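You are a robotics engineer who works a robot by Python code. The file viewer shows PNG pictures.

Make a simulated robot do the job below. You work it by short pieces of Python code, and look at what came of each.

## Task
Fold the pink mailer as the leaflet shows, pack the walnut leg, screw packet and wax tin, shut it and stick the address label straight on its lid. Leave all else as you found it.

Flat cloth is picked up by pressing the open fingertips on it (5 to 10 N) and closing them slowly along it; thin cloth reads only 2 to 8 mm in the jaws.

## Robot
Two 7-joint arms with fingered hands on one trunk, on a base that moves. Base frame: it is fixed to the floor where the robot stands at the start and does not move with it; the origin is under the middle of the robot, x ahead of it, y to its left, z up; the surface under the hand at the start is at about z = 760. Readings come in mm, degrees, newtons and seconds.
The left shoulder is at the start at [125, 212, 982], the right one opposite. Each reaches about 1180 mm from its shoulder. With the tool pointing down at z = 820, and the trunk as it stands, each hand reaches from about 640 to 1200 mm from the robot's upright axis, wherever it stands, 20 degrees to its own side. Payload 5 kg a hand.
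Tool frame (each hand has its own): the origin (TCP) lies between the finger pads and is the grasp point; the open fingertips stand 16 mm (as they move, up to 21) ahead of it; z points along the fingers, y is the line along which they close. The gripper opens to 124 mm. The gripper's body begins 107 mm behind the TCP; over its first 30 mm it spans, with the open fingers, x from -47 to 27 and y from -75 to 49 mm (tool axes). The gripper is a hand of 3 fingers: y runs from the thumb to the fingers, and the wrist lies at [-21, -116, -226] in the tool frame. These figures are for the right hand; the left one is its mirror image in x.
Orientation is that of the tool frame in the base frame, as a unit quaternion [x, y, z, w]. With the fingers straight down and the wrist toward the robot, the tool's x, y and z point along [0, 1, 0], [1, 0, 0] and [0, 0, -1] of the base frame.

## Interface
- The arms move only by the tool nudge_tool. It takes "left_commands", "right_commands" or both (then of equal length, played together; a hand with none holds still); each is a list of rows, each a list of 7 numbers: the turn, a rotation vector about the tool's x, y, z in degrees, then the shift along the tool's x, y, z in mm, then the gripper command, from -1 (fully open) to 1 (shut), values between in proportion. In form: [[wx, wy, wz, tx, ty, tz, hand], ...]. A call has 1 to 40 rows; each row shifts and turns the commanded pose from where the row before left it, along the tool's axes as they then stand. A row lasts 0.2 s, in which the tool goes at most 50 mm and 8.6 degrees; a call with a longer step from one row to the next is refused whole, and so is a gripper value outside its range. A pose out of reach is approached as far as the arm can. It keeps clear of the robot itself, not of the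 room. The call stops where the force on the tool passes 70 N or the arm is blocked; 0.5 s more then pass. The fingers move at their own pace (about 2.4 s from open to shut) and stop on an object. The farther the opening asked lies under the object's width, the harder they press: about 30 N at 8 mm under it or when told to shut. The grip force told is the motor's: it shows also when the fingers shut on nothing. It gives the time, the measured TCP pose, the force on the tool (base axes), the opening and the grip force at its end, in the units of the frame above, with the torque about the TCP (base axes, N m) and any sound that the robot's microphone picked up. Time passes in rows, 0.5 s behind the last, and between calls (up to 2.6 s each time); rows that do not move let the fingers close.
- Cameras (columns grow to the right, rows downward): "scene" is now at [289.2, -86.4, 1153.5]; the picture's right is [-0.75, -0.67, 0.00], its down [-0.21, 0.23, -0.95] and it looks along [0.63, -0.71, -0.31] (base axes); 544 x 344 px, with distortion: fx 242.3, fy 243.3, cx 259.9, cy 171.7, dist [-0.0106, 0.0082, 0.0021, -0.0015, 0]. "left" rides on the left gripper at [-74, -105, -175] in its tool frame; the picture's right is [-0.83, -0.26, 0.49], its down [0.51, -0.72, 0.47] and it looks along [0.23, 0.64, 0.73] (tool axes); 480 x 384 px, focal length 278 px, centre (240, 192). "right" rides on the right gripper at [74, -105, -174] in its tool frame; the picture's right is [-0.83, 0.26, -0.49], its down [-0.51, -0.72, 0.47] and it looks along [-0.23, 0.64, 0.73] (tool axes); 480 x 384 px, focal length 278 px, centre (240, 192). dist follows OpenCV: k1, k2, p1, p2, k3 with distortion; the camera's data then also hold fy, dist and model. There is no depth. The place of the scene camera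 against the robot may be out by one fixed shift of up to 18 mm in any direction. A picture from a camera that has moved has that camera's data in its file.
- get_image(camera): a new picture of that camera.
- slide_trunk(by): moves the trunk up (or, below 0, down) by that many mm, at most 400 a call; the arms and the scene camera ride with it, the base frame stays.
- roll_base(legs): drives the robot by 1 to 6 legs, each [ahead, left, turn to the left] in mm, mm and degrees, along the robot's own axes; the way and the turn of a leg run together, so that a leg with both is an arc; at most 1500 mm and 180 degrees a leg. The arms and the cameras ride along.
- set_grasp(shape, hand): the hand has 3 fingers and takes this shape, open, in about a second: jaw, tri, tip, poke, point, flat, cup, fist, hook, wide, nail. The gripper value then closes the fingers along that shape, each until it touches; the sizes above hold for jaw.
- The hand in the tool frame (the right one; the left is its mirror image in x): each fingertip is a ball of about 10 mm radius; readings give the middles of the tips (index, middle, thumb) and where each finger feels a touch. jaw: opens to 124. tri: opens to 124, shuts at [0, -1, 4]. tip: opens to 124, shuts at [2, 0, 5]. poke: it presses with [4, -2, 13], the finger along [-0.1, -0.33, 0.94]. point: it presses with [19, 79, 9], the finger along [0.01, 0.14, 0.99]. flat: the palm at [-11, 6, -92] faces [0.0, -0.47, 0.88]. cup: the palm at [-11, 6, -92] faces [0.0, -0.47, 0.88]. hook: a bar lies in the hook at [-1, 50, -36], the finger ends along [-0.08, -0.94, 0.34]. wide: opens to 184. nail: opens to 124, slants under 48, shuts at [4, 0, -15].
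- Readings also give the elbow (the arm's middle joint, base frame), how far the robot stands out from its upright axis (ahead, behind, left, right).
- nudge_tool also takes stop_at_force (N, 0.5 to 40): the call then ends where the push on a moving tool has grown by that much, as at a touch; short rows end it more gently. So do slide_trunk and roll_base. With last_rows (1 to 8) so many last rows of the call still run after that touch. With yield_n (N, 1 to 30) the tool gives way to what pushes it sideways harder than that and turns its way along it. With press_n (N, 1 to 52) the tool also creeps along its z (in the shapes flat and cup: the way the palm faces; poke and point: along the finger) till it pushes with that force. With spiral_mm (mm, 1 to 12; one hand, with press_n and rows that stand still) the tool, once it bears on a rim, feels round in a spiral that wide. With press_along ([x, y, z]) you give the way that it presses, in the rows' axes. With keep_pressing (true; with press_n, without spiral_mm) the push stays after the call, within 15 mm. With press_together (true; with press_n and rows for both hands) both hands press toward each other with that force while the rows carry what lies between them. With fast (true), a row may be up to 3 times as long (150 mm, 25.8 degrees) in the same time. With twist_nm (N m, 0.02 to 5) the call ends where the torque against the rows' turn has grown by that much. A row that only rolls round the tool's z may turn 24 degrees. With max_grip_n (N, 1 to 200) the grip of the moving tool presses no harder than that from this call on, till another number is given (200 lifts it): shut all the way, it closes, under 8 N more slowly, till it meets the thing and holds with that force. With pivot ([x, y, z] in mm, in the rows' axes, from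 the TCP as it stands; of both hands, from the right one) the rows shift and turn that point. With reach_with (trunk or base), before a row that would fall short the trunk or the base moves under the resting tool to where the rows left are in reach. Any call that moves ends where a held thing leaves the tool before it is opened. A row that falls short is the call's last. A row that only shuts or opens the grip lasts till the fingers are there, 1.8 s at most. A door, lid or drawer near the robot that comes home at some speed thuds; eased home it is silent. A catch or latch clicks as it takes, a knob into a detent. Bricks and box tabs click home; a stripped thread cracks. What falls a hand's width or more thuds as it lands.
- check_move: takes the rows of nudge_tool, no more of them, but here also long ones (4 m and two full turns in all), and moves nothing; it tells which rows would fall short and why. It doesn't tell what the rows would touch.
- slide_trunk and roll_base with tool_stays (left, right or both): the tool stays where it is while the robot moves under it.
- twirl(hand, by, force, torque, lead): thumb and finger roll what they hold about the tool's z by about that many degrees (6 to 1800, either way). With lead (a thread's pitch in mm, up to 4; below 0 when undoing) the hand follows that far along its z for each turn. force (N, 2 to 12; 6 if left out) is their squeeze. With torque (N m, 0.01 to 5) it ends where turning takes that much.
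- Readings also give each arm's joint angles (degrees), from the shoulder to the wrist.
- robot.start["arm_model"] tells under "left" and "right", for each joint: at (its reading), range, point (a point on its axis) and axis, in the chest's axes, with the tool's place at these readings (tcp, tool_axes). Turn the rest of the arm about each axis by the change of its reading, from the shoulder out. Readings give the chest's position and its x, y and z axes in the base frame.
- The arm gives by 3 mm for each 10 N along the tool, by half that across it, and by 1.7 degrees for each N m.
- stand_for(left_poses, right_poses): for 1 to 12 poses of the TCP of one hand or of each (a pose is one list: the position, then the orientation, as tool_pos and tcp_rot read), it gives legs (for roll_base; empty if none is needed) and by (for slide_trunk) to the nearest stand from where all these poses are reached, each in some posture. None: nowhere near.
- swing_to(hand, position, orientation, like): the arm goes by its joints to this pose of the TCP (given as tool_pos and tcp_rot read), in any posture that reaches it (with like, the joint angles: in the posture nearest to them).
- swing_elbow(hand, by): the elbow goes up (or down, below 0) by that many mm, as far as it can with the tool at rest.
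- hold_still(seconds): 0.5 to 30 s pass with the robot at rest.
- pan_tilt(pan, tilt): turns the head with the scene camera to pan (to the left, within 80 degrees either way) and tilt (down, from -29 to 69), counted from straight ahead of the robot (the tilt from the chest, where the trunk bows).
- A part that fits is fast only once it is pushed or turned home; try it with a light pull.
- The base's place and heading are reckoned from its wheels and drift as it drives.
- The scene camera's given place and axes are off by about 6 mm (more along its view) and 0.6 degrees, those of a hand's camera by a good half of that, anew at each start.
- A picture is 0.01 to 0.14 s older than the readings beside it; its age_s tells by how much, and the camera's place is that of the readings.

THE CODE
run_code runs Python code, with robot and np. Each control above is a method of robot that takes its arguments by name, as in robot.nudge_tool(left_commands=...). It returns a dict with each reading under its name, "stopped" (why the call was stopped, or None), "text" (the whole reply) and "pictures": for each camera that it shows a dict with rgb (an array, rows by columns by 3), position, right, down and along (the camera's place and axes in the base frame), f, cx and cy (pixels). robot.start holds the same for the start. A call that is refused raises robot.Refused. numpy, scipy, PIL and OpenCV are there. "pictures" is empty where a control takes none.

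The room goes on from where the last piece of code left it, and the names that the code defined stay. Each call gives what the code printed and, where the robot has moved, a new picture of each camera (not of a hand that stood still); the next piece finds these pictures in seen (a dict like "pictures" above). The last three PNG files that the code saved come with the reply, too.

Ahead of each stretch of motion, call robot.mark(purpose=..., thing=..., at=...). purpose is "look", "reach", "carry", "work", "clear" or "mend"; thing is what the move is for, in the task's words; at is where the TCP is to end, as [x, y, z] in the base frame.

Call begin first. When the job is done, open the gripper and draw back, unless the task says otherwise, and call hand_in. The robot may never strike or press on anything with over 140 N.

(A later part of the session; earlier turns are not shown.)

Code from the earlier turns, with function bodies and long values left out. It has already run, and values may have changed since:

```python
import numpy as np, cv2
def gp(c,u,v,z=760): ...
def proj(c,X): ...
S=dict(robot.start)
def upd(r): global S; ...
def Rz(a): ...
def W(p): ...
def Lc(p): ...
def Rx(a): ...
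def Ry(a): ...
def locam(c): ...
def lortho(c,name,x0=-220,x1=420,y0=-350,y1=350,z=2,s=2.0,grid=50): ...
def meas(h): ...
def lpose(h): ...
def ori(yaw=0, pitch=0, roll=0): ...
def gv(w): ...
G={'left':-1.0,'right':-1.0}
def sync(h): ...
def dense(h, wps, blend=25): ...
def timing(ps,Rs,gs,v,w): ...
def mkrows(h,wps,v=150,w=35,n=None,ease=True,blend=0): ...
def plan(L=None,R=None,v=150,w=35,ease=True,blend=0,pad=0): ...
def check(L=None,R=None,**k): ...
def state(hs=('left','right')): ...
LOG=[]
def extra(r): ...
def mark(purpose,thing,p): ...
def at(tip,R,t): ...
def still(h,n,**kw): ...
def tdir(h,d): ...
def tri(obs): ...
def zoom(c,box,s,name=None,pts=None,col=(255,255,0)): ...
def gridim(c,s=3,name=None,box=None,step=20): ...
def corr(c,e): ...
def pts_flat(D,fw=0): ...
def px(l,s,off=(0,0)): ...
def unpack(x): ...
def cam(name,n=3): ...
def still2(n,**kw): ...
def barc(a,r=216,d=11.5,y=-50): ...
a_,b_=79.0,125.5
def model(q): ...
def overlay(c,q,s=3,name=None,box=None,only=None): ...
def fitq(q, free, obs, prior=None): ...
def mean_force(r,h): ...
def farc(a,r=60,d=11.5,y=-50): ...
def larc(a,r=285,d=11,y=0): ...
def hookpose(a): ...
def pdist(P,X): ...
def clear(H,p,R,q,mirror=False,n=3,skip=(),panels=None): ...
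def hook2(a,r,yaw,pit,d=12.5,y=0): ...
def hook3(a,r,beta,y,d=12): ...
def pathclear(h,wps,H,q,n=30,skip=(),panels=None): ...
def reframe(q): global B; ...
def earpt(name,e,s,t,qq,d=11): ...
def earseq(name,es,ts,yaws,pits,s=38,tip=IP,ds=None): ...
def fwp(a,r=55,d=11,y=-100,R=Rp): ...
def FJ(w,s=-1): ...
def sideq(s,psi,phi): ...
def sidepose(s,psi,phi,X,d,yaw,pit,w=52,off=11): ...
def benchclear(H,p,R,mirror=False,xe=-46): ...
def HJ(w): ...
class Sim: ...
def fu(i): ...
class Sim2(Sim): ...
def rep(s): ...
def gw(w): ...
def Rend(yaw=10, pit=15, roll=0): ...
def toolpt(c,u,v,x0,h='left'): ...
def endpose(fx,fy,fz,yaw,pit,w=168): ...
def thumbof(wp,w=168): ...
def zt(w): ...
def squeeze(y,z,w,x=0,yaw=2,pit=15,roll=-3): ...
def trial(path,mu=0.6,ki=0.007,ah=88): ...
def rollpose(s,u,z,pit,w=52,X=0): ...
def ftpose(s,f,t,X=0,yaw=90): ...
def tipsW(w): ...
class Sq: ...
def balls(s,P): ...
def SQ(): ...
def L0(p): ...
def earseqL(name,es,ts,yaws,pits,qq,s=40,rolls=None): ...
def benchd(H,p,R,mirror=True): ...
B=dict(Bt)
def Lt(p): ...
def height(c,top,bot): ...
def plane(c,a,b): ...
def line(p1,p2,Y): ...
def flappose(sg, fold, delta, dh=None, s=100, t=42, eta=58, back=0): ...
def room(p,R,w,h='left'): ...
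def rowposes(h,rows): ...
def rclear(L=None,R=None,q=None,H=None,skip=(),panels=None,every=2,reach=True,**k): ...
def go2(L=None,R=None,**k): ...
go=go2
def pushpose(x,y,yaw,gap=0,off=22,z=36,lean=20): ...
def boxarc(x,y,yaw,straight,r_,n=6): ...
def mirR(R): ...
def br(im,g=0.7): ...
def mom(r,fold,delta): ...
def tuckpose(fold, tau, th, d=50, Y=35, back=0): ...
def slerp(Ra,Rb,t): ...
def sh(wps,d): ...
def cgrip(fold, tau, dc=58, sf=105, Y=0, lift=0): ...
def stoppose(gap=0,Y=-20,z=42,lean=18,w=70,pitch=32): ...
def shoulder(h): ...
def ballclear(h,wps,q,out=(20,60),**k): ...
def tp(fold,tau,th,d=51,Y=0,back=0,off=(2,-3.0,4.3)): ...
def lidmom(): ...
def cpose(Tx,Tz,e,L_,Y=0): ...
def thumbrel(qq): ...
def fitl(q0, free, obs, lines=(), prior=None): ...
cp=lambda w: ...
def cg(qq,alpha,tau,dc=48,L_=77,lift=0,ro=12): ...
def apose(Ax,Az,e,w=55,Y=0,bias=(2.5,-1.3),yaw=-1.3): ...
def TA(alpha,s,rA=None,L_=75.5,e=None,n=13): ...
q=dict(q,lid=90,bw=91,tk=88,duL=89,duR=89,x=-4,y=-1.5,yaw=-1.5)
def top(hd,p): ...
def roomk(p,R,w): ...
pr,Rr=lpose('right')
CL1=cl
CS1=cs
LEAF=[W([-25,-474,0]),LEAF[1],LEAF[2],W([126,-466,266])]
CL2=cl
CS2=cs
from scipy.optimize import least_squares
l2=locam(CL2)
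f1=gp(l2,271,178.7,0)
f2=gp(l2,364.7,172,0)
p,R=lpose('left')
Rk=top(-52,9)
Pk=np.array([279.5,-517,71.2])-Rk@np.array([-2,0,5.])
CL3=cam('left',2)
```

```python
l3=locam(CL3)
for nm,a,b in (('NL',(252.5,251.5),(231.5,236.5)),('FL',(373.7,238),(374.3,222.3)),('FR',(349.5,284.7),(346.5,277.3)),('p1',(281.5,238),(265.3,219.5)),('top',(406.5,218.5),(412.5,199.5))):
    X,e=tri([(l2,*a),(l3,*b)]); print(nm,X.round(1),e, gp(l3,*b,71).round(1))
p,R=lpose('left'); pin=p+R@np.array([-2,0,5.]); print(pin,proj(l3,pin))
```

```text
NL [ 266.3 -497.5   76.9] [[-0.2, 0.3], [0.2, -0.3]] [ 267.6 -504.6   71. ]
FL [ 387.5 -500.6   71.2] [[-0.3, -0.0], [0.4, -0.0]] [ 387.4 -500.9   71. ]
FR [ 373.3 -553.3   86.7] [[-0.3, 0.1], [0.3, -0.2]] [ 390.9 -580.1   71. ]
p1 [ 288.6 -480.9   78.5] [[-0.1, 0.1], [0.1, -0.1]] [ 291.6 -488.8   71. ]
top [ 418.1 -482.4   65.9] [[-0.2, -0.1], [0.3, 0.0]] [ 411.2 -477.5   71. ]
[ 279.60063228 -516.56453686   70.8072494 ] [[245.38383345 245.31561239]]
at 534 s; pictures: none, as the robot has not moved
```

```python
mark('reach','address label',Pk)
g0=G['left']
rows=[[0,0,0,0,0,0,g] for g in (0.72,0.82,0.9,0.96,1.0,1.0,1.0)]
r=upd(robot.nudge_tool(left_commands=rows,max_grip_n=15)); LOG.append(r); G['left']=1.0
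print(r['text'][:1500]); state(('left',))
CL4=cam('left',2); gridim(CL4,5,'a.png',box=(180,170,420,350),step=10)
```

```text
time: 537.6
left_tool_pos: [775.6, -1463.1, 834.3]
left_tcp_rot: [-0.2, 0.733, -0.627, 0.172]
left_ft_force: [0.4, -1.1, 4.0]
left_mean force: [0.11, -0.24, 2.05]
left_ft_torque: [-0.01, 0.0, 0.02]
left_gripper_width: 8.2
left_grip_force: 14.8
left_shape: tip
left_fingertips: [[-4.0, 5.4, 1.8], [12.4, -2.8, -70.4], [-1.5, -10.0, 1.8]]
left_touch: [[-4.2, -1.2, 0.5], -, [-1.0, -2.1, 4.5]]
left_joint angles: [105.5, 4.0, -89.9, 62.7, 66.1, -38.8, -165.3]
left_elbow: [459.9, -905.5, 1050.9]
right_tool_pos: [340.4, -1383.1, 904.6]
right_tcp_rot: [0.358, 0.934, -0.002, -0.002]
right_ft_force: [-0.9, -0.4, 0.6]
right_mean force: [-0.06, -0.01, -0.14]
right_ft_torque: [0.03, 0.02, -0.02]
right_gripper_width: 50.6
right_grip_force: 0.0
right_shape: jaw
right_fingertips: [[8.3, 35.0, 4.7], [-15.4, 34.6, 5.6], [0.5, -36.2, 2.8]]
right_joint angles: [78.1, 88.0, -54.0, 135.4, 91.6, -49.9, -12.8]
right_elbow: [-88.8, -1727.5, 1163.6]
left joints allow a turn about the tool's z of: [180.0, -10.0]
trunk travel left (down, up): [-376.0, 188.0]
robot x, y, heading: [-111.4, -1026.6, -8.9]
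stands out: [961.0, 278.0, 291.0, 771.0]
chest position: [-44.3, -1036.5, 1190.0]
chest axes: [[0.845, -0.1346, -0.5175], [0.1572, 0.9876, -0.0001], [0.5111, -0.0813, 0.8557]]
head pan, tilt: [0.0, 48.1]
left: p=[274.9, -512.7, 74.0] z=[0.61, -0.78, -0.15] y=[-0.09, 0.12, -0.99] F=[0.5, -1.0, 4.0] w=8.2 gf=14.8
   tips=[[278.7, -511.0, 68.4], [222.7, -465.8, 87.6], [278.1, -514.4, 83.6]] J=[106, 4, -90, 63, 66, -39, -165] el=[-109.0, 0.0, 291.0]
at 538 s; pictures: scene, left, a.png
```

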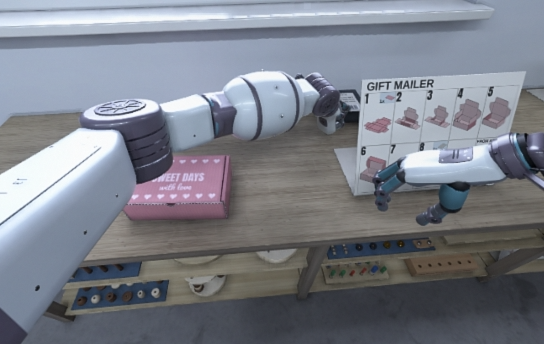

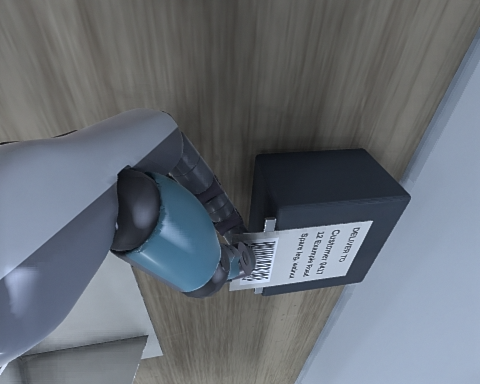

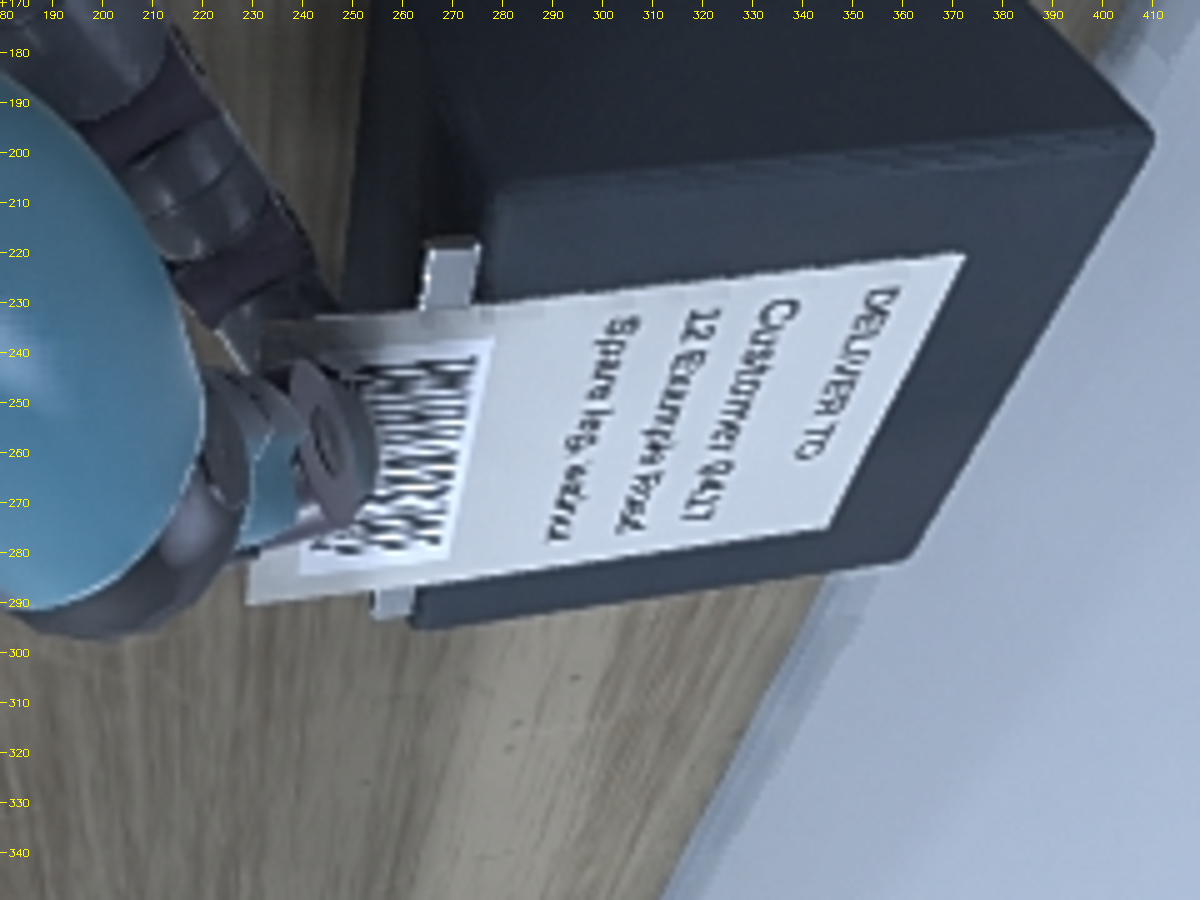

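```python
sync('left')
p,R=lpose('left')
pe=p+np.array([-14,3,14.])
mark('carry','address label',pe)
r=go(L=[(pe,Rk,1.0)],v=25,stop_at_force=12)
print(S['left_touch'],S['left_fingertips'],S['left_ft_torque'])
CL5=cam('left',2); gridim(CL5,4,'a.png',box=(170,140,450,370),step=10)
```

```text
left err [ 0.4 -1.3 -2.9] ang 0.3
t 539.2 stopped None
left: p=[261.3, -511.0, 85.1] z=[0.61, -0.78, -0.15] y=[-0.09, 0.12, -0.99] F=[-0.7, -0.2, -0.5] w=5.6 gf=14.8
   tips=[[265.5, -509.4, 77.7], [209.1, -464.0, 98.7], [262.9, -514.0, 92.3]] J=[106, 6, -90, 67, 64, -40, -162] el=[-105.0, 13.0, 299.0]
  >> left_touch: [[-2.5, 0.5, 3.6], -, [-2.2, -0.2, 3.0]]
  >> left joints allow a turn about the tool's z of: [170.0, -30.0]
[[-2.5, 0.5, 3.6], None, [-2.2, -0.2, 3.0]] [[-4.3, 7.1, 2.4], [12.4, -2.8, -70.4], [0.5, -7.6, 2.2]] [-0.02, -0.02, 0.01]
at 539 s; pictures: scene, left, a.png
```

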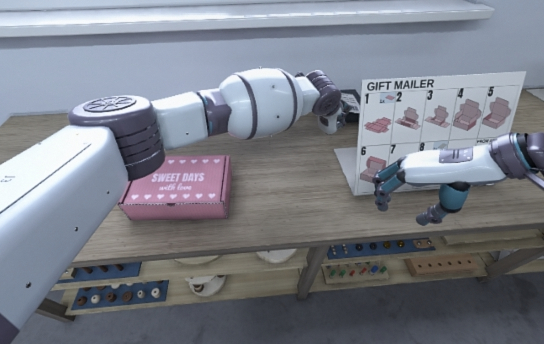

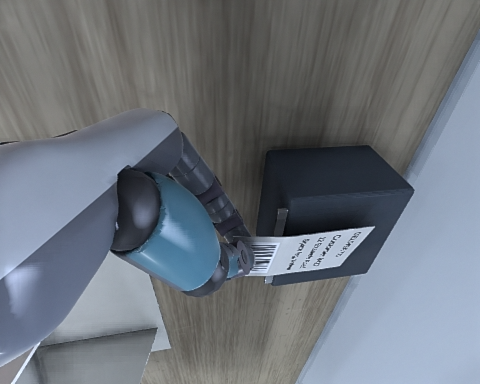

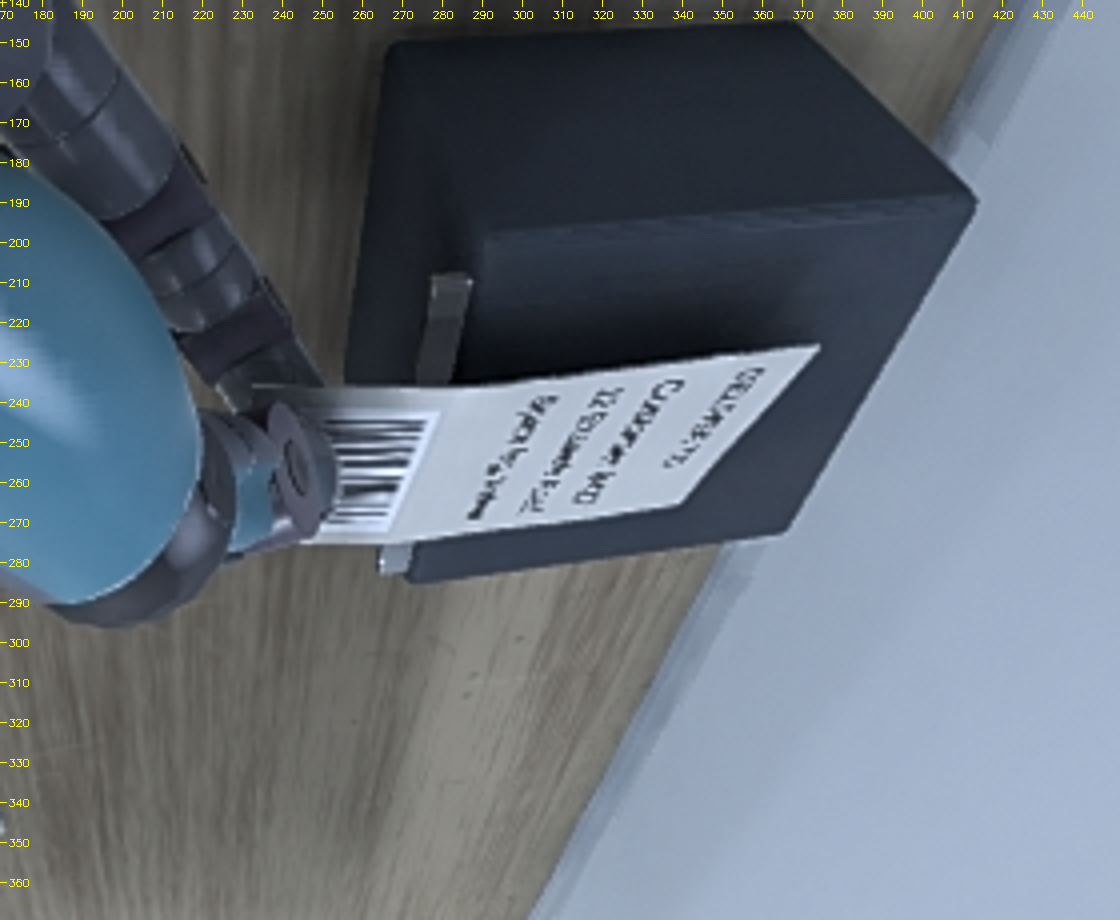

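```python
gridim(CL5,7,'a.png',box=(225,215,385,290),step=10)
from scipy.spatial.transform import Rotation as Rot
def labpts(x):
    # x: pinch offset (a,b), rotvec(3) of first segment in local, pinch pos (3), bends (2)
    Rl=Rot.from_rotvec(np.radians(x[2:5])).as_matrix(); o=x[5:8]
    P=[np.array([-x[0],0,0.])]; ang=0
    for i,L in enumerate((40,40,40)):
        if i: ang+=np.radians(x[7+i])
        P.append(P[-1]+L*np.array([np.cos(ang),0,-np.sin(ang)]))
    P=np.array(P)
    Lft=(P+[0,x[1],0])@Rl.T+o; Rgt=(P+[0,x[1]-80,0])@Rl.T+o
    return Lft,Rgt,Rl
def segd(uv,poly):
    best=None
    for a,b in zip(poly[:-1],poly[1:]):
        t=np.clip((uv-a)@(b-a)/((b-a)@(b-a)),0,1); d=uv-(a+t*(b-a)); n=np.array([-(b-a)[1],(b-a)[0]]); s=np.sign(d@n)*np.linalg.norm(d)
        if best is None or abs(s)<abs(best): best=s
    return best
def fitlab(views,x0,pin,wp=0.5):
    def res(x):
        Lf,Rg,Rl=labpts(x); out=[]
        for c,d in views:
            pl=proj(c,Lf); pr=proj(c,Rg)
            for k,uv in d.items():
                if k=='NL': out+=list(pl[0]-uv)
                if k=='FL': out+=list(pl[-1]-uv)
                if k=='NR': out+=list(pr[0]-uv)
                if k=='FR': out+=list(pr[-1]-uv)
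                if k=='L': out+=[segd(np.array(u,float),pl) for u in uv]
                if k=='R': out+=[segd(np.array(u,float),pr) for u in uv]
        out+=list((x[5:8]-pin)*wp)+[(x[0]-11)*0.15,(x[1]-9)*0.15,x[8]*0.01,x[9]*0.02]
        return np.array(out)
    r=least_squares(res,x0); return r.x,r.fun
def pinch():
    p,R=lpose('left'); t=np.array(S['left_fingertips']); return p+R@((t[0]+t[2])/2)
l5=locam(CL5)
x5,f=fitlab([(l5,dict(NL=(232.5,235.5),FL=(374.3,225.5),FR=(339.3,265.7),L=[(260,236),(288,235.7),(330,231)],R=[(246,275),(268,275),(300,271)]))],np.r_[11,9,17,-9,0,pinch(),5,0],pinch())
print(x5.round(1),f.round(1)); Lf,Rg,Rl=labpts(x5); print(Lf.round(1),Rg.round(1),Rl.round(2),sep='\n')
```

```text
[   8.3    8.3   12.4   -6.7    1.1  264.7 -511.3   82.9    7.     0.8] [-0.3  0.2  0.7  0.2 -0.4 -0.4  0.1  0.2 -0.1 -0.6 -0.1  0.1  0.2  0.2
 -1.  -0.4 -0.1  0.1  0. ]
[[ 256.2 -503.2   83.7]
 [ 296.  -503.    88.4]
 [ 336.  -501.7   88.3]
 [ 375.9 -500.3   87.7]]
[[ 258.7 -581.3   66.7]
 [ 298.5 -581.1   71.4]
 [ 338.4 -579.8   71.3]
 [ 378.4 -578.4   70.7]]
[[ 0.99 -0.03 -0.11]
 [ 0.01  0.98 -0.21]
 [ 0.12  0.21  0.97]]
at 539 s; pictures: a.png
```

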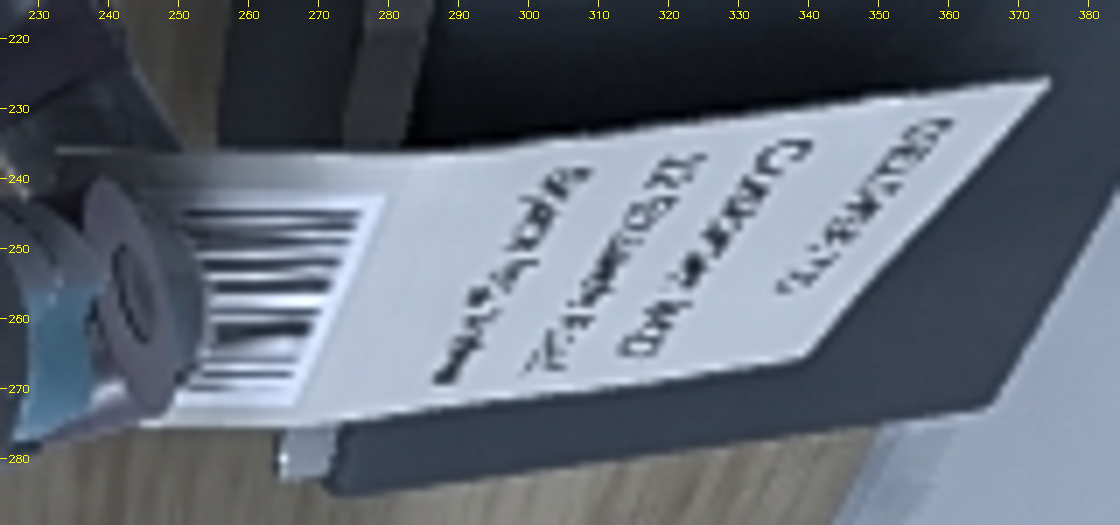

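```python
print({k:(np.round(v[0]).tolist(),v[1]) for k,v in HJ(0).items()})
p,R=lpose('left'); t=np.array(S['left_fingertips']); PT=(t[0]+t[2])/2
nt=t[2]-t[0]; nt/=np.linalg.norm(nt); n=R@nt
a=np.array([1,0.03,0.]); a-=n*(a@n); a/=np.linalg.norm(a); Rl0=np.array([a,np.cross(n,a),n]).T
print(Rl0.round(2)); RL=R.T@Rl0   # label frame in the tool
def HT():
    H=HJ(0); return {k:v for k,v in H.items() if not k.startswith('m') or k=='mmcp'}
for th in (0,10,15,20,25,30,35):
    Rt=Rz(-1.5)@Ry(th)@RL.T
    for hz in (100,110):
        pp=np.array([-55,10,hz])-Rt@PT
        w_=pp+Rt@np.array([21,-116,-226])
        print(th,hz,Rt[:,2].round(2),Rt[:,1].round(2),clear(HJ(0),pp,Rt,q,mirror=True,n=4),'wrist',w_.round(),round(np.linalg.norm(w_-shoulder('left'))))
```

```text
{'palm': ([-5, 10, -110], 30), 'palm2': ([-10, -40, -140], 35), 'wb': ([-15, -85, -170], 40), 'wr': ([-21, -116, -226], 60), 'cam': ([74, -105, -174], 25), 'stalk': ([35, -100, -175], 12), 'imcp': ([8, 42, -90], 15), 'mmcp': ([-17, 42, -90], 15), 'it': ([9.0, 10.0, 4.0], 10), 'i1': ([9.0, 35.0, -11.0], 11), 'i2': ([9.0, 52.0, -40.0], 13), 'mt': ([-16.0, 10.0, 5.0], 10), 'm1': ([-16.0, 35.0, -11.0], 11), 'm2': ([-16.0, 52.0, -40.0], 13), 'tt': ([0.0, -10.0, 4.0], 11), 'tk': ([0.0, -34.0, -21.0], 14), 'tm': ([0.0, -44.0, -50.0], 14), 'tp1': ([-5.0, -47.0, -78.0], 20), 'tp2': ([-8, -52, -100], 22)}
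[[ 0.99 -0.03 -0.17]
 [-0.02  0.95 -0.3 ]
 [ 0.17  0.3   0.94]]
0 100 [ 0.57 -0.82 -0.01] [-0.26 -0.17 -0.95] [(-10, 'm1', 'fw'), (-10, 'i2', 'fw'), (-2, 'i1', 'lid'), (2, 'it', 'lid')] wrist [-172.  205.  220.] 482
0 110 [ 0.57 -0.82 -0.01] [-0.26 -0.17 -0.95] [(-12, 'i1', 'lid'), (-10, 'i2', 'fw'), (-3, 'm1', 'fw'), (9, 'm2', 'fw')] wrist [-172.  205.  230.] 478
10 100 [ 0.56 -0.82 -0.12] [-0.42 -0.16 -0.89] [(-5, 'i1', 'tk'), (-4, 'm1', 'fw'), (-2, 'i2', 'fw'), (2, 'it', 'lid')] wrist [-149.  204.  239.] 493
10 110 [ 0.56 -0.82 -0.12] [-0.42 -0.16 -0.89] [(-9, 'i1', 'lid'), (-2, 'i2', 'fw'), (3, 'm1', 'fw'), (12, 'it', 'lid')] wrist [-149.  204.  249.] 490
15 100 [ 0.54 -0.82 -0.16] [-0.5  -0.16 -0.85] [(-8, 'i1', 'tk'), (-1, 'm1', 'fw'), (2, 'it', 'lid'), (2, 'i2', 'fw')] wrist [-137.  204.  248.] 501
15 110 [ 0.54 -0.82 -0.16] [-0.5  -0.16 -0.85] [(-8, 'i1', 'lid'), (2, 'i2', 'fw'), (6, 'm1', 'fw'), (12, 'it', 'lid')] wrist [-137.  204.  258.] 497
20 100 [ 0.53 -0.82 -0.21] [-0.57 -0.16 -0.8 ] [(-11, 'i1', 'tk'), (2, 'm1', 'fw'), (2, 'it', 'lid'), (5, 'i2', 'fw')] wrist [-124.  203.  255.] 510
20 110 [ 0.53 -0.82 -0.21] [-0.57 -0.16 -0.8 ] [(-6, 'i1', 'lid'), (5, 'i2', 'fw'), (9, 'm1', 'fw'), (12, 'it', 'lid')] wrist [-124.  203.  265.] 507
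25 100 [ 0.51 -0.82 -0.26] [-0.64 -0.16 -0.75] [(-10, 'i1', 'tk'), (2, 'it', 'lid'), (5, 'm1', 'fw'), (8, 'i2', 'fw')] wrist [-110.  203.  260.] 520
25 110 [ 0.51 -0.82 -0.26] [-0.64 -0.16 -0.75] [(-4, 'i1', 'fw'), (8, 'i2', 'fw'), (12, 'it', 'lid'), (13, 'm1', 'fw')] wrist [-110.  203.  270.] 517
30 100 [ 0.48 -0.82 -0.31] [-0.7  -0.15 -0.69] [(-10, 'i1', 'fw'), (2, 'it', 'lid'), (8, 'm1', 'fw'), (11, 'i2', 'fw')] wrist [-96. 203. 265.] 531
30 110 [ 0.48 -0.82 -0.31] [-0.7  -0.15 -0.69] [(-3, 'i1', 'fw'), (11, 'i2', 'fw'), (12, 'it', 'lid'), (16, 'm1', 'fw')] wrist [-96. 203. 275.] 528
35 100 [ 0.45 -0.82 -0.35] [-0.76 -0.15 -0.63] [(-10, 'i1', 'fw'), (2, 'it', 'lid'), (11, 'm1', 'fw'), (13, 'i2', 'fw')] wrist [-81. 202. 268.] 543
35 110 [ 0.45 -0.82 -0.35] [-0.76 -0.15 -0.63] [(0, 'i1', 'fw'), (12, 'it', 'lid'), (15, 'i2', 'fw'), (20, 'm1', 'fw')] wrist [-81. 202. 278.] 540
at 539 s; pictures: none, as the robot has not moved
```

```python
p,R=lpose('left')
Rh=Rz(-1.5)@Ry(20)@RL.T
ph=np.array([-50,10,155.])-Rh@PT
wp=[(p+[-8,6,36],R,1.0),(np.array([185,-400,165.]),slerp(R,Rh,0.25),1.0),(np.array([30,-120,170.]),slerp(R,Rh,0.8),1.0),(ph,Rh,1.0)]
rclear(L=wp,q=q,v=130,blend=0.3)
ballclear('left',wp,q,v=130,blend=0.3)
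rows=plan(L=wp,v=130,blend=0.3)['left'][0]
for pp,RR,_ in rowposes('left',rows)[::2]:
    C=np.array([[-10,9,0],[-10,-71,0],[110,-71,-14],[110,9,-14]])@(RR@RL).T+pp+RR@PT
    print(pp.round(),'label low %.0f leaf %.0f'%(C[:,2].min(),min(pdist(np.array(LEAF),W(c)) for c in C)))
```

```text
left 26 rows; min box (30, 'i2', 'fw') leaflet 40 bench 36
    230wr/soR 230wr/soR 226wr/soR 219wr/soR 213wr/soR 201palm/soR 182palm/soR 163palm/soR 143palm/soR 125palm/soR 107imcp/soR 90imcp/soR 74imcp/stR 62imcp/soR 54imcp/soR 47i2/stR 38i2/stR 37i2/siR 39i2/lid 38i2/lid 37i2/lid 36i2/lid 34i2/lid 32i2/fw 30i2/fw 30i2/fw
left hand would fall short: row 23, 24, 25, 26 (row 23: joint 7 at its end (1 is at the shoulder); short by 22.0 mm and 1.0 degrees; another posture of the arm reaches the last pose; with reach_with the robot looks for a place from which the rows are in reach)
left fingertips at the last pose, as now bent (base frame): [[516.0, -905.0, 906.0], [479.0, -847.0, 939.0], [522.0, -905.0, 921.0]]
left forearm box/leaflet/bench [ 49. 166.  97.] end [137. 658.  97.]
[ 260. -509.   94.] label low 71 leaf 182
[ 253. -502.  109.] label low 86 leaf 169
[ 243. -488.  124.] label low 102 leaf 153
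[ 231. -471.  135.] label low 114 leaf 137
[ 218. -451.  144.] label low 123 leaf 124
[ 205. -430.  152.] label low 129 leaf 115
[ 192. -410.  159.] label low 134 leaf 101
[ 179. -388.  163.] label low 136 leaf 88
[ 166. -366.  165.] label low 137 leaf 81
[ 154. -344.  166.] label low 136 leaf 83
[ 141. -321.  166.] label low 134 leaf 92
[ 129. -299.  167.] label low 133 leaf 107
[ 117. -276.  167.] label low 132 leaf 125
[ 104. -254.  168.] label low 131 leaf 145
[  92. -231.  168.] label low 130 leaf 166
[  79. -209.  168.] label low 128 leaf 189
[  67. -186.  169.] label low 127 leaf 212
[  54. -164.  169.] label low 126 leaf 236
[  42. -142.  169.] label low 125 leaf 259
[  29. -119.  169.] label low 123 leaf 283
[ 16. -98. 167.] label low 120 leaf 304
[  2. -76. 165.] label low 117 leaf 324
[-12. -54. 163.] label low 114 leaf 344
[-25. -32. 161.] label low 111 leaf 365
[-39. -11. 159.] label low 107 leaf 386
[-49.   5. 157.] label low 105 leaf 402
at 539 s; pictures: scene
```

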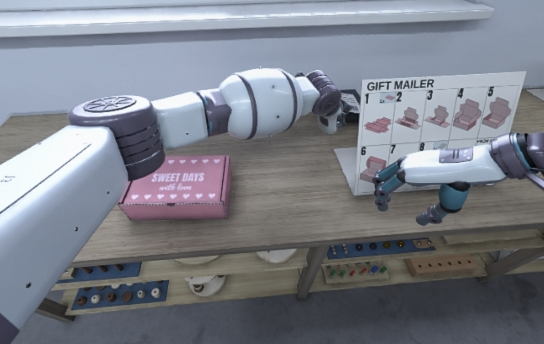

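```python
AM=robot.start['arm_model']; print(AM['left']); print([k for k in S if 'chest' in k])
```

```text
{'at': [122.85, 2.44, -49.09, 89.16, 37.36, -115.17, 56.46], 'range': [[-66.0, 170.0], [-23.0, 147.0], [-147.0, 147.0], [2.0, 144.0], [-164.0, 164.0], [-115.0, 115.0], [-172.0, 172.0]], 'point': [[20.0, 127.9, 0.0], [20.0, 211.7, 0.0], [140.5, 217.8, 77.8], [409.7, 205.0, 279.7], [395.4, 100.3, 380.2], [300.6, -126.2, 553.0], [354.4, -126.2, 541.9]], 'axis': [[0.0, -1.0, 0.0], [-0.5425, 0.0, 0.8401], [-0.8393, -0.0426, -0.542], [0.4333, -0.6543, -0.6197], [0.3158, 0.7543, -0.5756], [-0.1678, -0.5527, -0.8163], [-0.9795, 0.0, 0.2013]], 'slides': [False, False, False, False, False, False, False], 'tcp': [536.5, -147.6, 460.3], 'tool_axes': [[-0.0001, 1.0, -0.0001], [0.7503, 0.0001, 0.6611], [0.6611, -0.0001, -0.7503]]}
['chest position', 'chest axes']
at 539 s; pictures: none, as the robot has not moved
```

```python
def fk(h,J,ch=None):
    m=AM[h]; Tm=np.eye(4); el=None
    for i in range(7):
        if i==3: el=(Tm@np.r_[m['point'][3],1])[:3]
        ax=np.array(m['axis'][i]); ax/=np.linalg.norm(ax); pt=np.array(m['point'][i])
        Ri_=Rot.from_rotvec(ax*np.radians(J[i]-m['at'][i])).as_matrix(); M=np.eye(4); M[:3,:3]=Ri_; M[:3,3]=pt-Ri_@pt; Tm=Tm@M
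    cp,ca=ch or (np.array(S['chest position']),np.array(S['chest axes']).T)
    p=cp+ca@(Tm@np.r_[m['tcp'],1])[:3]; R=ca@Tm[:3,:3]@np.array(m['tool_axes']).T
    return Lc(p),Rz(-B['yaw'])@R,Lc(cp+ca@el)
J0=np.array(S['left_joint angles']); a_,b__,e_=None,None,None
pf,Rf,ef=fk('left',J0); print(pf,lpose('left')[0],np.abs(Rf-lpose('left')[1]).max(),ef)
def ik(h,p,R,J,j3,ch=None):
    def res(x):
        pp,RR,_=fk(h,x,ch); return np.r_[(pp-p)*0.2,np.degrees(Rot.from_matrix(RR.T@R).as_rotvec()),(x[2]-j3)*0.5]
    s=least_squares(res,J); return s.x,np.abs(s.fun).max()
Rp=Rz(-1.5)@Ry(24)@RL.T; pp_=np.array([-50,10,118.])-Rp@PT
for dy in (0,150,300):
    ch=(np.array(S['chest position'])+Rz(B['yaw'])@np.array([0,dy,0.]),np.array(S['chest axes']).T)
    for j3 in (-120,-105,-90,-75,-60,-45):
        J,e=ik('left',pp_,Rp,np.array([90,40,j3,110,60,-60,-170.]),j3,ch); print(dy,j3,J.round().tolist(),round(e,1),fk('left',J,ch)[2].round())
```

```text
[ 260.45008995 -512.34084109   82.84919453] [ 261.30767078 -511.02029789   85.1       ] 0.003270966166259409 [-105.33786784   13.33004567  295.44142034]
0 -120 [131.0, 78.0, -120.0, 121.0, 129.0, -42.0, -198.0] 0.0 [-425.  475.  423.]
0 -105 [117.0, 79.0, -105.0, 121.0, 126.0, -45.0, -195.0] 0.0 [-432.  477.  402.]
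0 -90 [104.0, 80.0, -90.0, 121.0, 123.0, -47.0, -193.0] 0.0 [-439.  478.  383.]
0 -75 [90.0, 79.0, -75.0, 121.0, 120.0, -49.0, -191.0] 0.0 [-444.  477.  364.]
0 -60 [77.0, 78.0, -60.0, 121.0, 118.0, -52.0, -189.0] 0.0 [-450.  476.  342.]
0 -45 [64.0, 76.0, -45.0, 121.0, 115.0, -56.0, -187.0] 0.0 [-457.  472.  315.]
150 -120 [130.0, 62.0, -120.0, 126.0, 115.0, -27.0, -174.0] 0.0 [-303.  566.  438.]
150 -105 [117.0, 64.0, -105.0, 126.0, 108.0, -33.0, -170.0] 0.0 [-318.  575.  392.]
150 -90 [104.0, 65.0, -90.0, 126.0, 103.0, -39.0, -167.0] 0.0 [-331.  578.  350.]
150 -75 [91.0, 64.0, -75.0, 126.0, 100.0, -45.0, -165.0] 0.0 [-344.  576.  307.]
150 -60 [78.0, 62.0, -60.0, 126.0, 96.0, -52.0, -164.0] 0.0 [-358.  568.  260.]
150 -45 [66.0, 57.0, -45.0, 126.0, 92.0, -60.0, -163.0] 0.0 [-374.  549.  204.]
300 -120 [130.0, 42.0, -120.0, 124.0, 90.0, -18.0, -137.0] 0.0 [-183.  599.  459.]
300 -105 [117.0, 45.0, -105.0, 124.0, 86.0, -29.0, -138.0] 0.0 [-200.  622.  385.]
300 -90 [104.0, 47.0, -90.0, 124.0, 83.0, -38.0, -140.0] 0.0 [-220.  630.  315.]
300 -75 [91.0, 45.0, -75.0, 124.0, 80.0, -48.0, -142.0] 0.0 [-242.  624.  247.]
300 -60 [78.0, 42.0, -60.0, 124.0, 77.0, -59.0, -145.0] 0.0 [-270.  602.  175.]
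300 -45 [66.0, 34.0, -45.0, 124.0, 73.0, -71.0, -149.0] 0.0 [-305.  557.   98.]
at 539 s; pictures: none, as the robot has not moved
```

```python
p,R=lpose('left')
DY=270
pm=ph-np.array([0,DY,-8.])
wp=[(p+[-8,6,36],R,1.0),(np.array([175,-395,165.]),slerp(R,Rh,0.3),1.0),(np.array([70,-310,170.]),slerp(R,Rh,0.7),1.0),(pm,Rh,1.0)]
rclear(L=wp,q=q,v=130,blend=0.3)
ballclear('left',wp,q,v=130,blend=0.3)
rows=plan(L=wp,v=130,blend=0.3)['left'][0]
pr,Rr=lpose('right')
for pp,RR,_ in rowposes('left',rows)[::3]:
    C=np.array([[-10,9,0],[-10,-71,0],[110,-71,-14],[110,9,-14]])@(RR@RL).T+pp+RR@PT
    print(pp.round(),'label low %.0f leaf %.0f right %.0f'%(C[:,2].min(),min(pdist(np.array(LEAF),W(c)) for c in C),min(np.linalg.norm(c-pr) for c in C)))
print(S['robot x, y, heading'] if 'robot x, y, heading' in S else [k for k in S if 'robot' in k])
```

```text
Traceback (most recent call last):
  File "code262", line 6, in <module>
    rclear(L=wp,q=q,v=130,blend=0.3)
    ~~~~~~^^^^^^^^^^^^^^^^^^^^^^^^^^
  File "code172", line 16, in rclear
    c_=clear(Hh,p,Rr,qq,mirror=(h=='left'),n=1,skip=skip,panels=panels)[0]
       ~~~~~^^^^^^^^^^^^^^^^^^^^^^^^^^^^^^^^^^^^^^^^^^^^^^^^^^^^^^^^^^^
  File "code57", line 10, in clear
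    M=model(q)[0]; out=[]
      ~~~~~^^^
  File "code46", line 7, in model
    base=T(Rz(g('yaw')),(g('x'),g('y'),1+g('z')))@T(t=(a_,0,0))@T(Ry(g('pitch')))@T(t=(-a_,0,0))@T(Rx(g('roll')))
                                                                                       ^^^
TypeError: bad operand type for unary -: 'NoneType'
at 539 s; pictures: none, as the robot has not moved
```

```python
import linecache,re
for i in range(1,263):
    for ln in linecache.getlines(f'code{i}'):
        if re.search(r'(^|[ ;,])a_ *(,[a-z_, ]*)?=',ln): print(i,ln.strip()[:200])
print(b_)
```

```text
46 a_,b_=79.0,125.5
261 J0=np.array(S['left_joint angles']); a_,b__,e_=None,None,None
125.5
at 539 s; pictures: none, as the robot has not moved
```

```python
a_=79.0
rclear(L=wp,q=q,v=130,blend=0.3)
ballclear('left',wp,q,v=130,blend=0.3)
rows=plan(L=wp,v=130,blend=0.3)['left'][0]
pr,Rr=lpose('right')
for pp,RR,_ in rowposes('left',rows)[::3]:
    C=np.array([[-10,9,0],[-10,-71,0],[110,-71,-14],[110,9,-14]])@(RR@RL).T+pp+RR@PT
    print(pp.round(),'label low %.0f leaf %.0f right %.0f'%(C[:,2].min(),min(pdist(np.array(LEAF),W(c)) for c in C),min(np.linalg.norm(c-pr) for c in C)))
print(S['robot x, y, heading'])
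```

```text
left 19 rows; min box (82, 'imcp', 'soR') leaflet 40 bench 36
    230wr/soR 230wr/soR 227wr/soR 220wr/soR 213wr/soR 205palm/soR 188palm/soR 173palm/soR 159palm/soR 147palm/soR 136palm/stR 126palm/soR 117imcp/soR 108imcp/stR 100imcp/stR 93imcp/soR 87imcp/stR 82imcp/soR 82imcp/soR
every row is in reach
left fingertips at the last pose, as now bent (base frame): [[482.0, -1173.0, 914.0], [445.0, -1115.0, 947.0], [488.0, -1172.0, 928.0]]
left forearm box/leaflet/bench [ 51. 166.  99.] end [ 93. 471.  99.]
[ 260. -509.   94.] label low 71 leaf 182 right 422
[ 249. -497.  116.] label low 93 leaf 162 right 409
[ 231. -474.  133.] label low 112 leaf 138 right 392
[ 211. -446.  145.] label low 122 leaf 118 right 373
[ 190. -417.  156.] label low 130 leaf 101 right 350
[ 167. -390.  163.] label low 135 leaf 76 right 327
[ 139. -366.  167.] label low 134 leaf 58 right 303
[ 111. -343.  168.] label low 131 leaf 59 right 279
[  81. -321.  169.] label low 128 leaf 77 right 258
[  50. -302.  169.] label low 125 leaf 101 right 238
[  16. -288.  167.] label low 121 leaf 123 right 218
[ -18. -273.  166.] label low 116 leaf 126 right 201
[ -47. -262.  165.] label low 113 leaf 135 right 192
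[-111.4, -1026.6, -8.9]
at 539 s; pictures: scene
```

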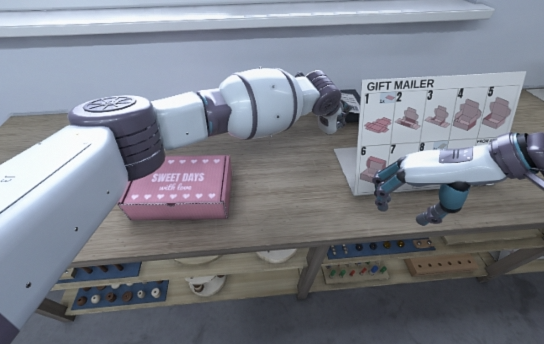

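```python
mark('carry','address label',pm)
r=go(L=wp,v=130,blend=0.3)
print(S['left_touch'],S['left_fingertips'])
CL6=cam('left',2); gridim(CL6,4,'a.png',box=(170,140,450,370),step=10)
CS6=cam('scene',3); gridim(CS6,5,'b.png',box=(110,60,400,260),step=10)
```

```text
left err [-1.  -3.  -1.2] ang 0.5
t 543.5 stopped None
left: p=[-53.6, -262.2, 163.1] z=[0.53, -0.82, -0.22] y=[-0.57, -0.16, -0.8] F=[0.1, 0.2, 0.9] w=5.6 gf=15.2
   tips=[[-53.1, -263.8, 155.6], [-97.1, -211.0, 187.7], [-47.2, -262.5, 170.0]] J=[101, 50, -82, 128, 82, -43, -141] el=[-244.0, 353.0, 312.0]
  >> left_touch: [[-2.5, 0.7, 3.9], -, [-1.6, -1.4, 2.9]]
  >> left joints allow a turn about the tool's z of: [150.0, -240.0]
[[-2.5, 0.7, 3.9], None, [-1.6, -1.4, 2.9]] [[-3.6, 6.0, 3.2], [12.4, -2.8, -70.4], [0.0, -9.1, 2.1]]
at 543 s; pictures: scene, left, a.png, b.png
```

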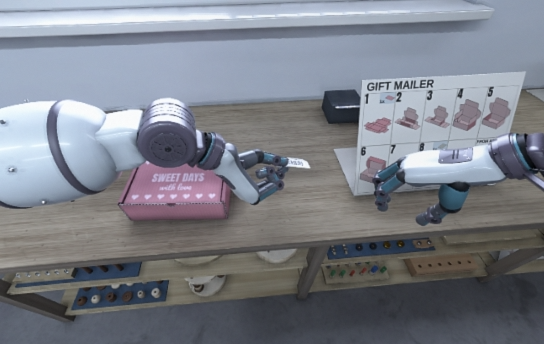

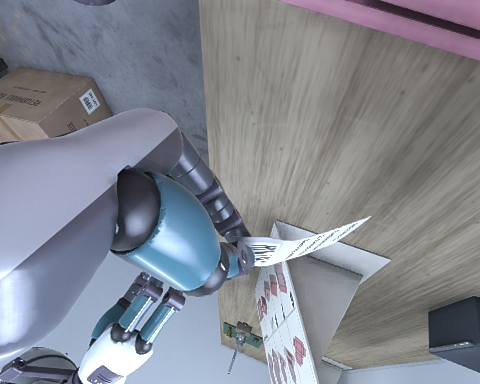

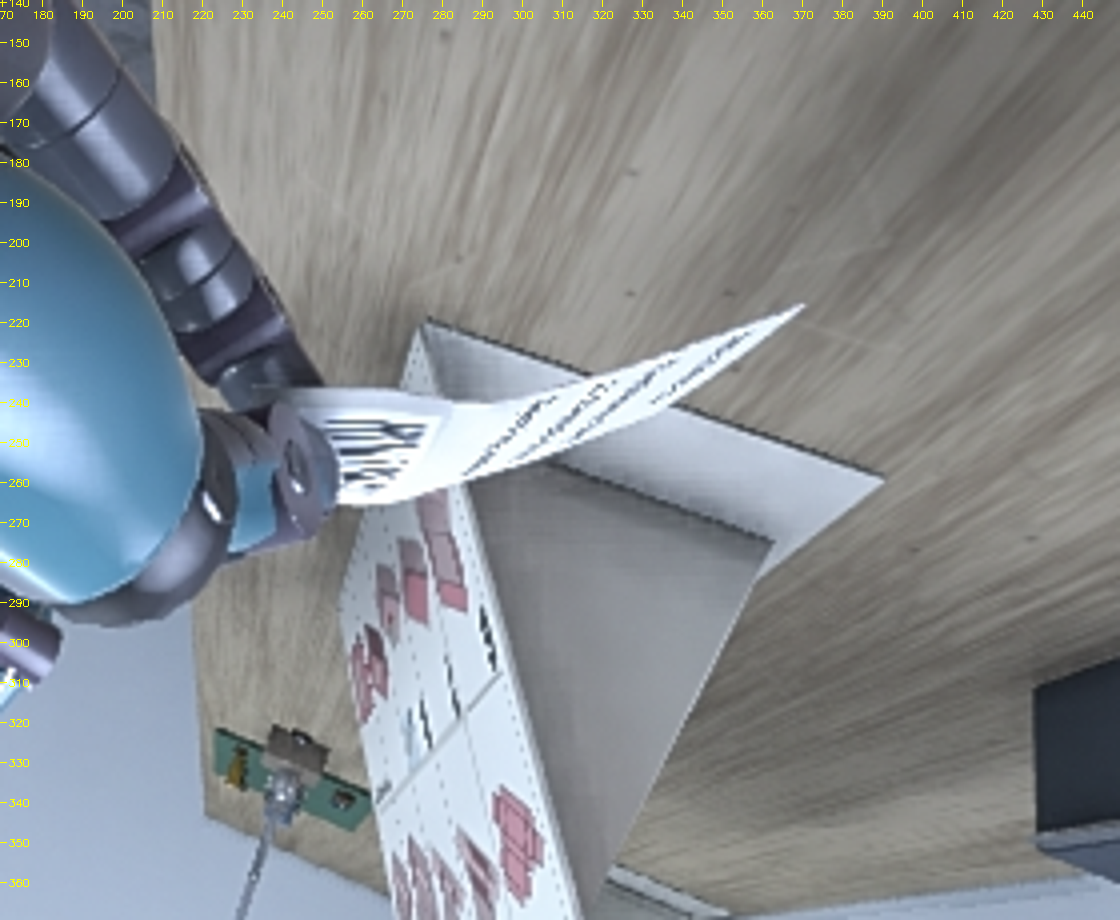

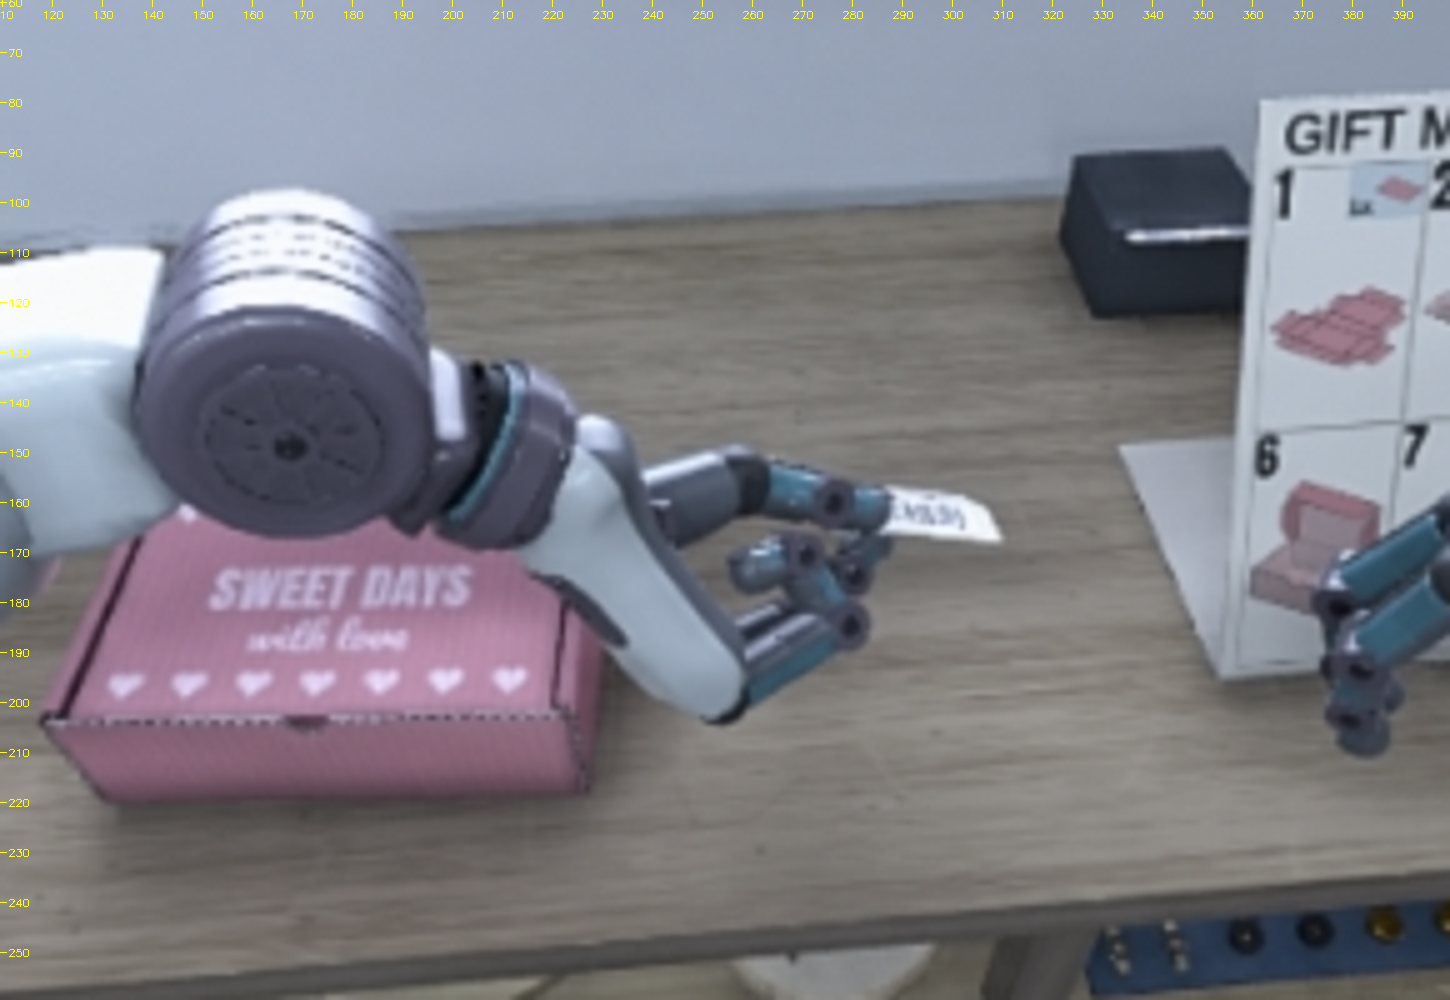

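```python
for z in (0,150): print(gp(CL6,60,135,z).round(),gp(CL6,110,115,z).round(),gp(CL6,92,78,z).round())
print(S['robot x, y, heading'],S['stands out'])
CR6=cam('right',3); gridim(CR6,2,'a.png',step=20)
gridim(CS6,14,'b.png',box=(250,140,330,195),step=5)
gridim(CL6,8,'c.png',box=(225,205,385,280),step=10)
```

```text
[-1370. -2394.     0.] [ -741. -2046.     0.] [ -740. -1801.     0.]
[-1089. -2183.   150.] [ -553. -1887.   150.] [ -553. -1678.   150.]
[-111.4, -1026.6, -8.9] [629.0, 278.0, 638.0, 771.0]
at 543 s; pictures: a.png, b.png, c.png
```

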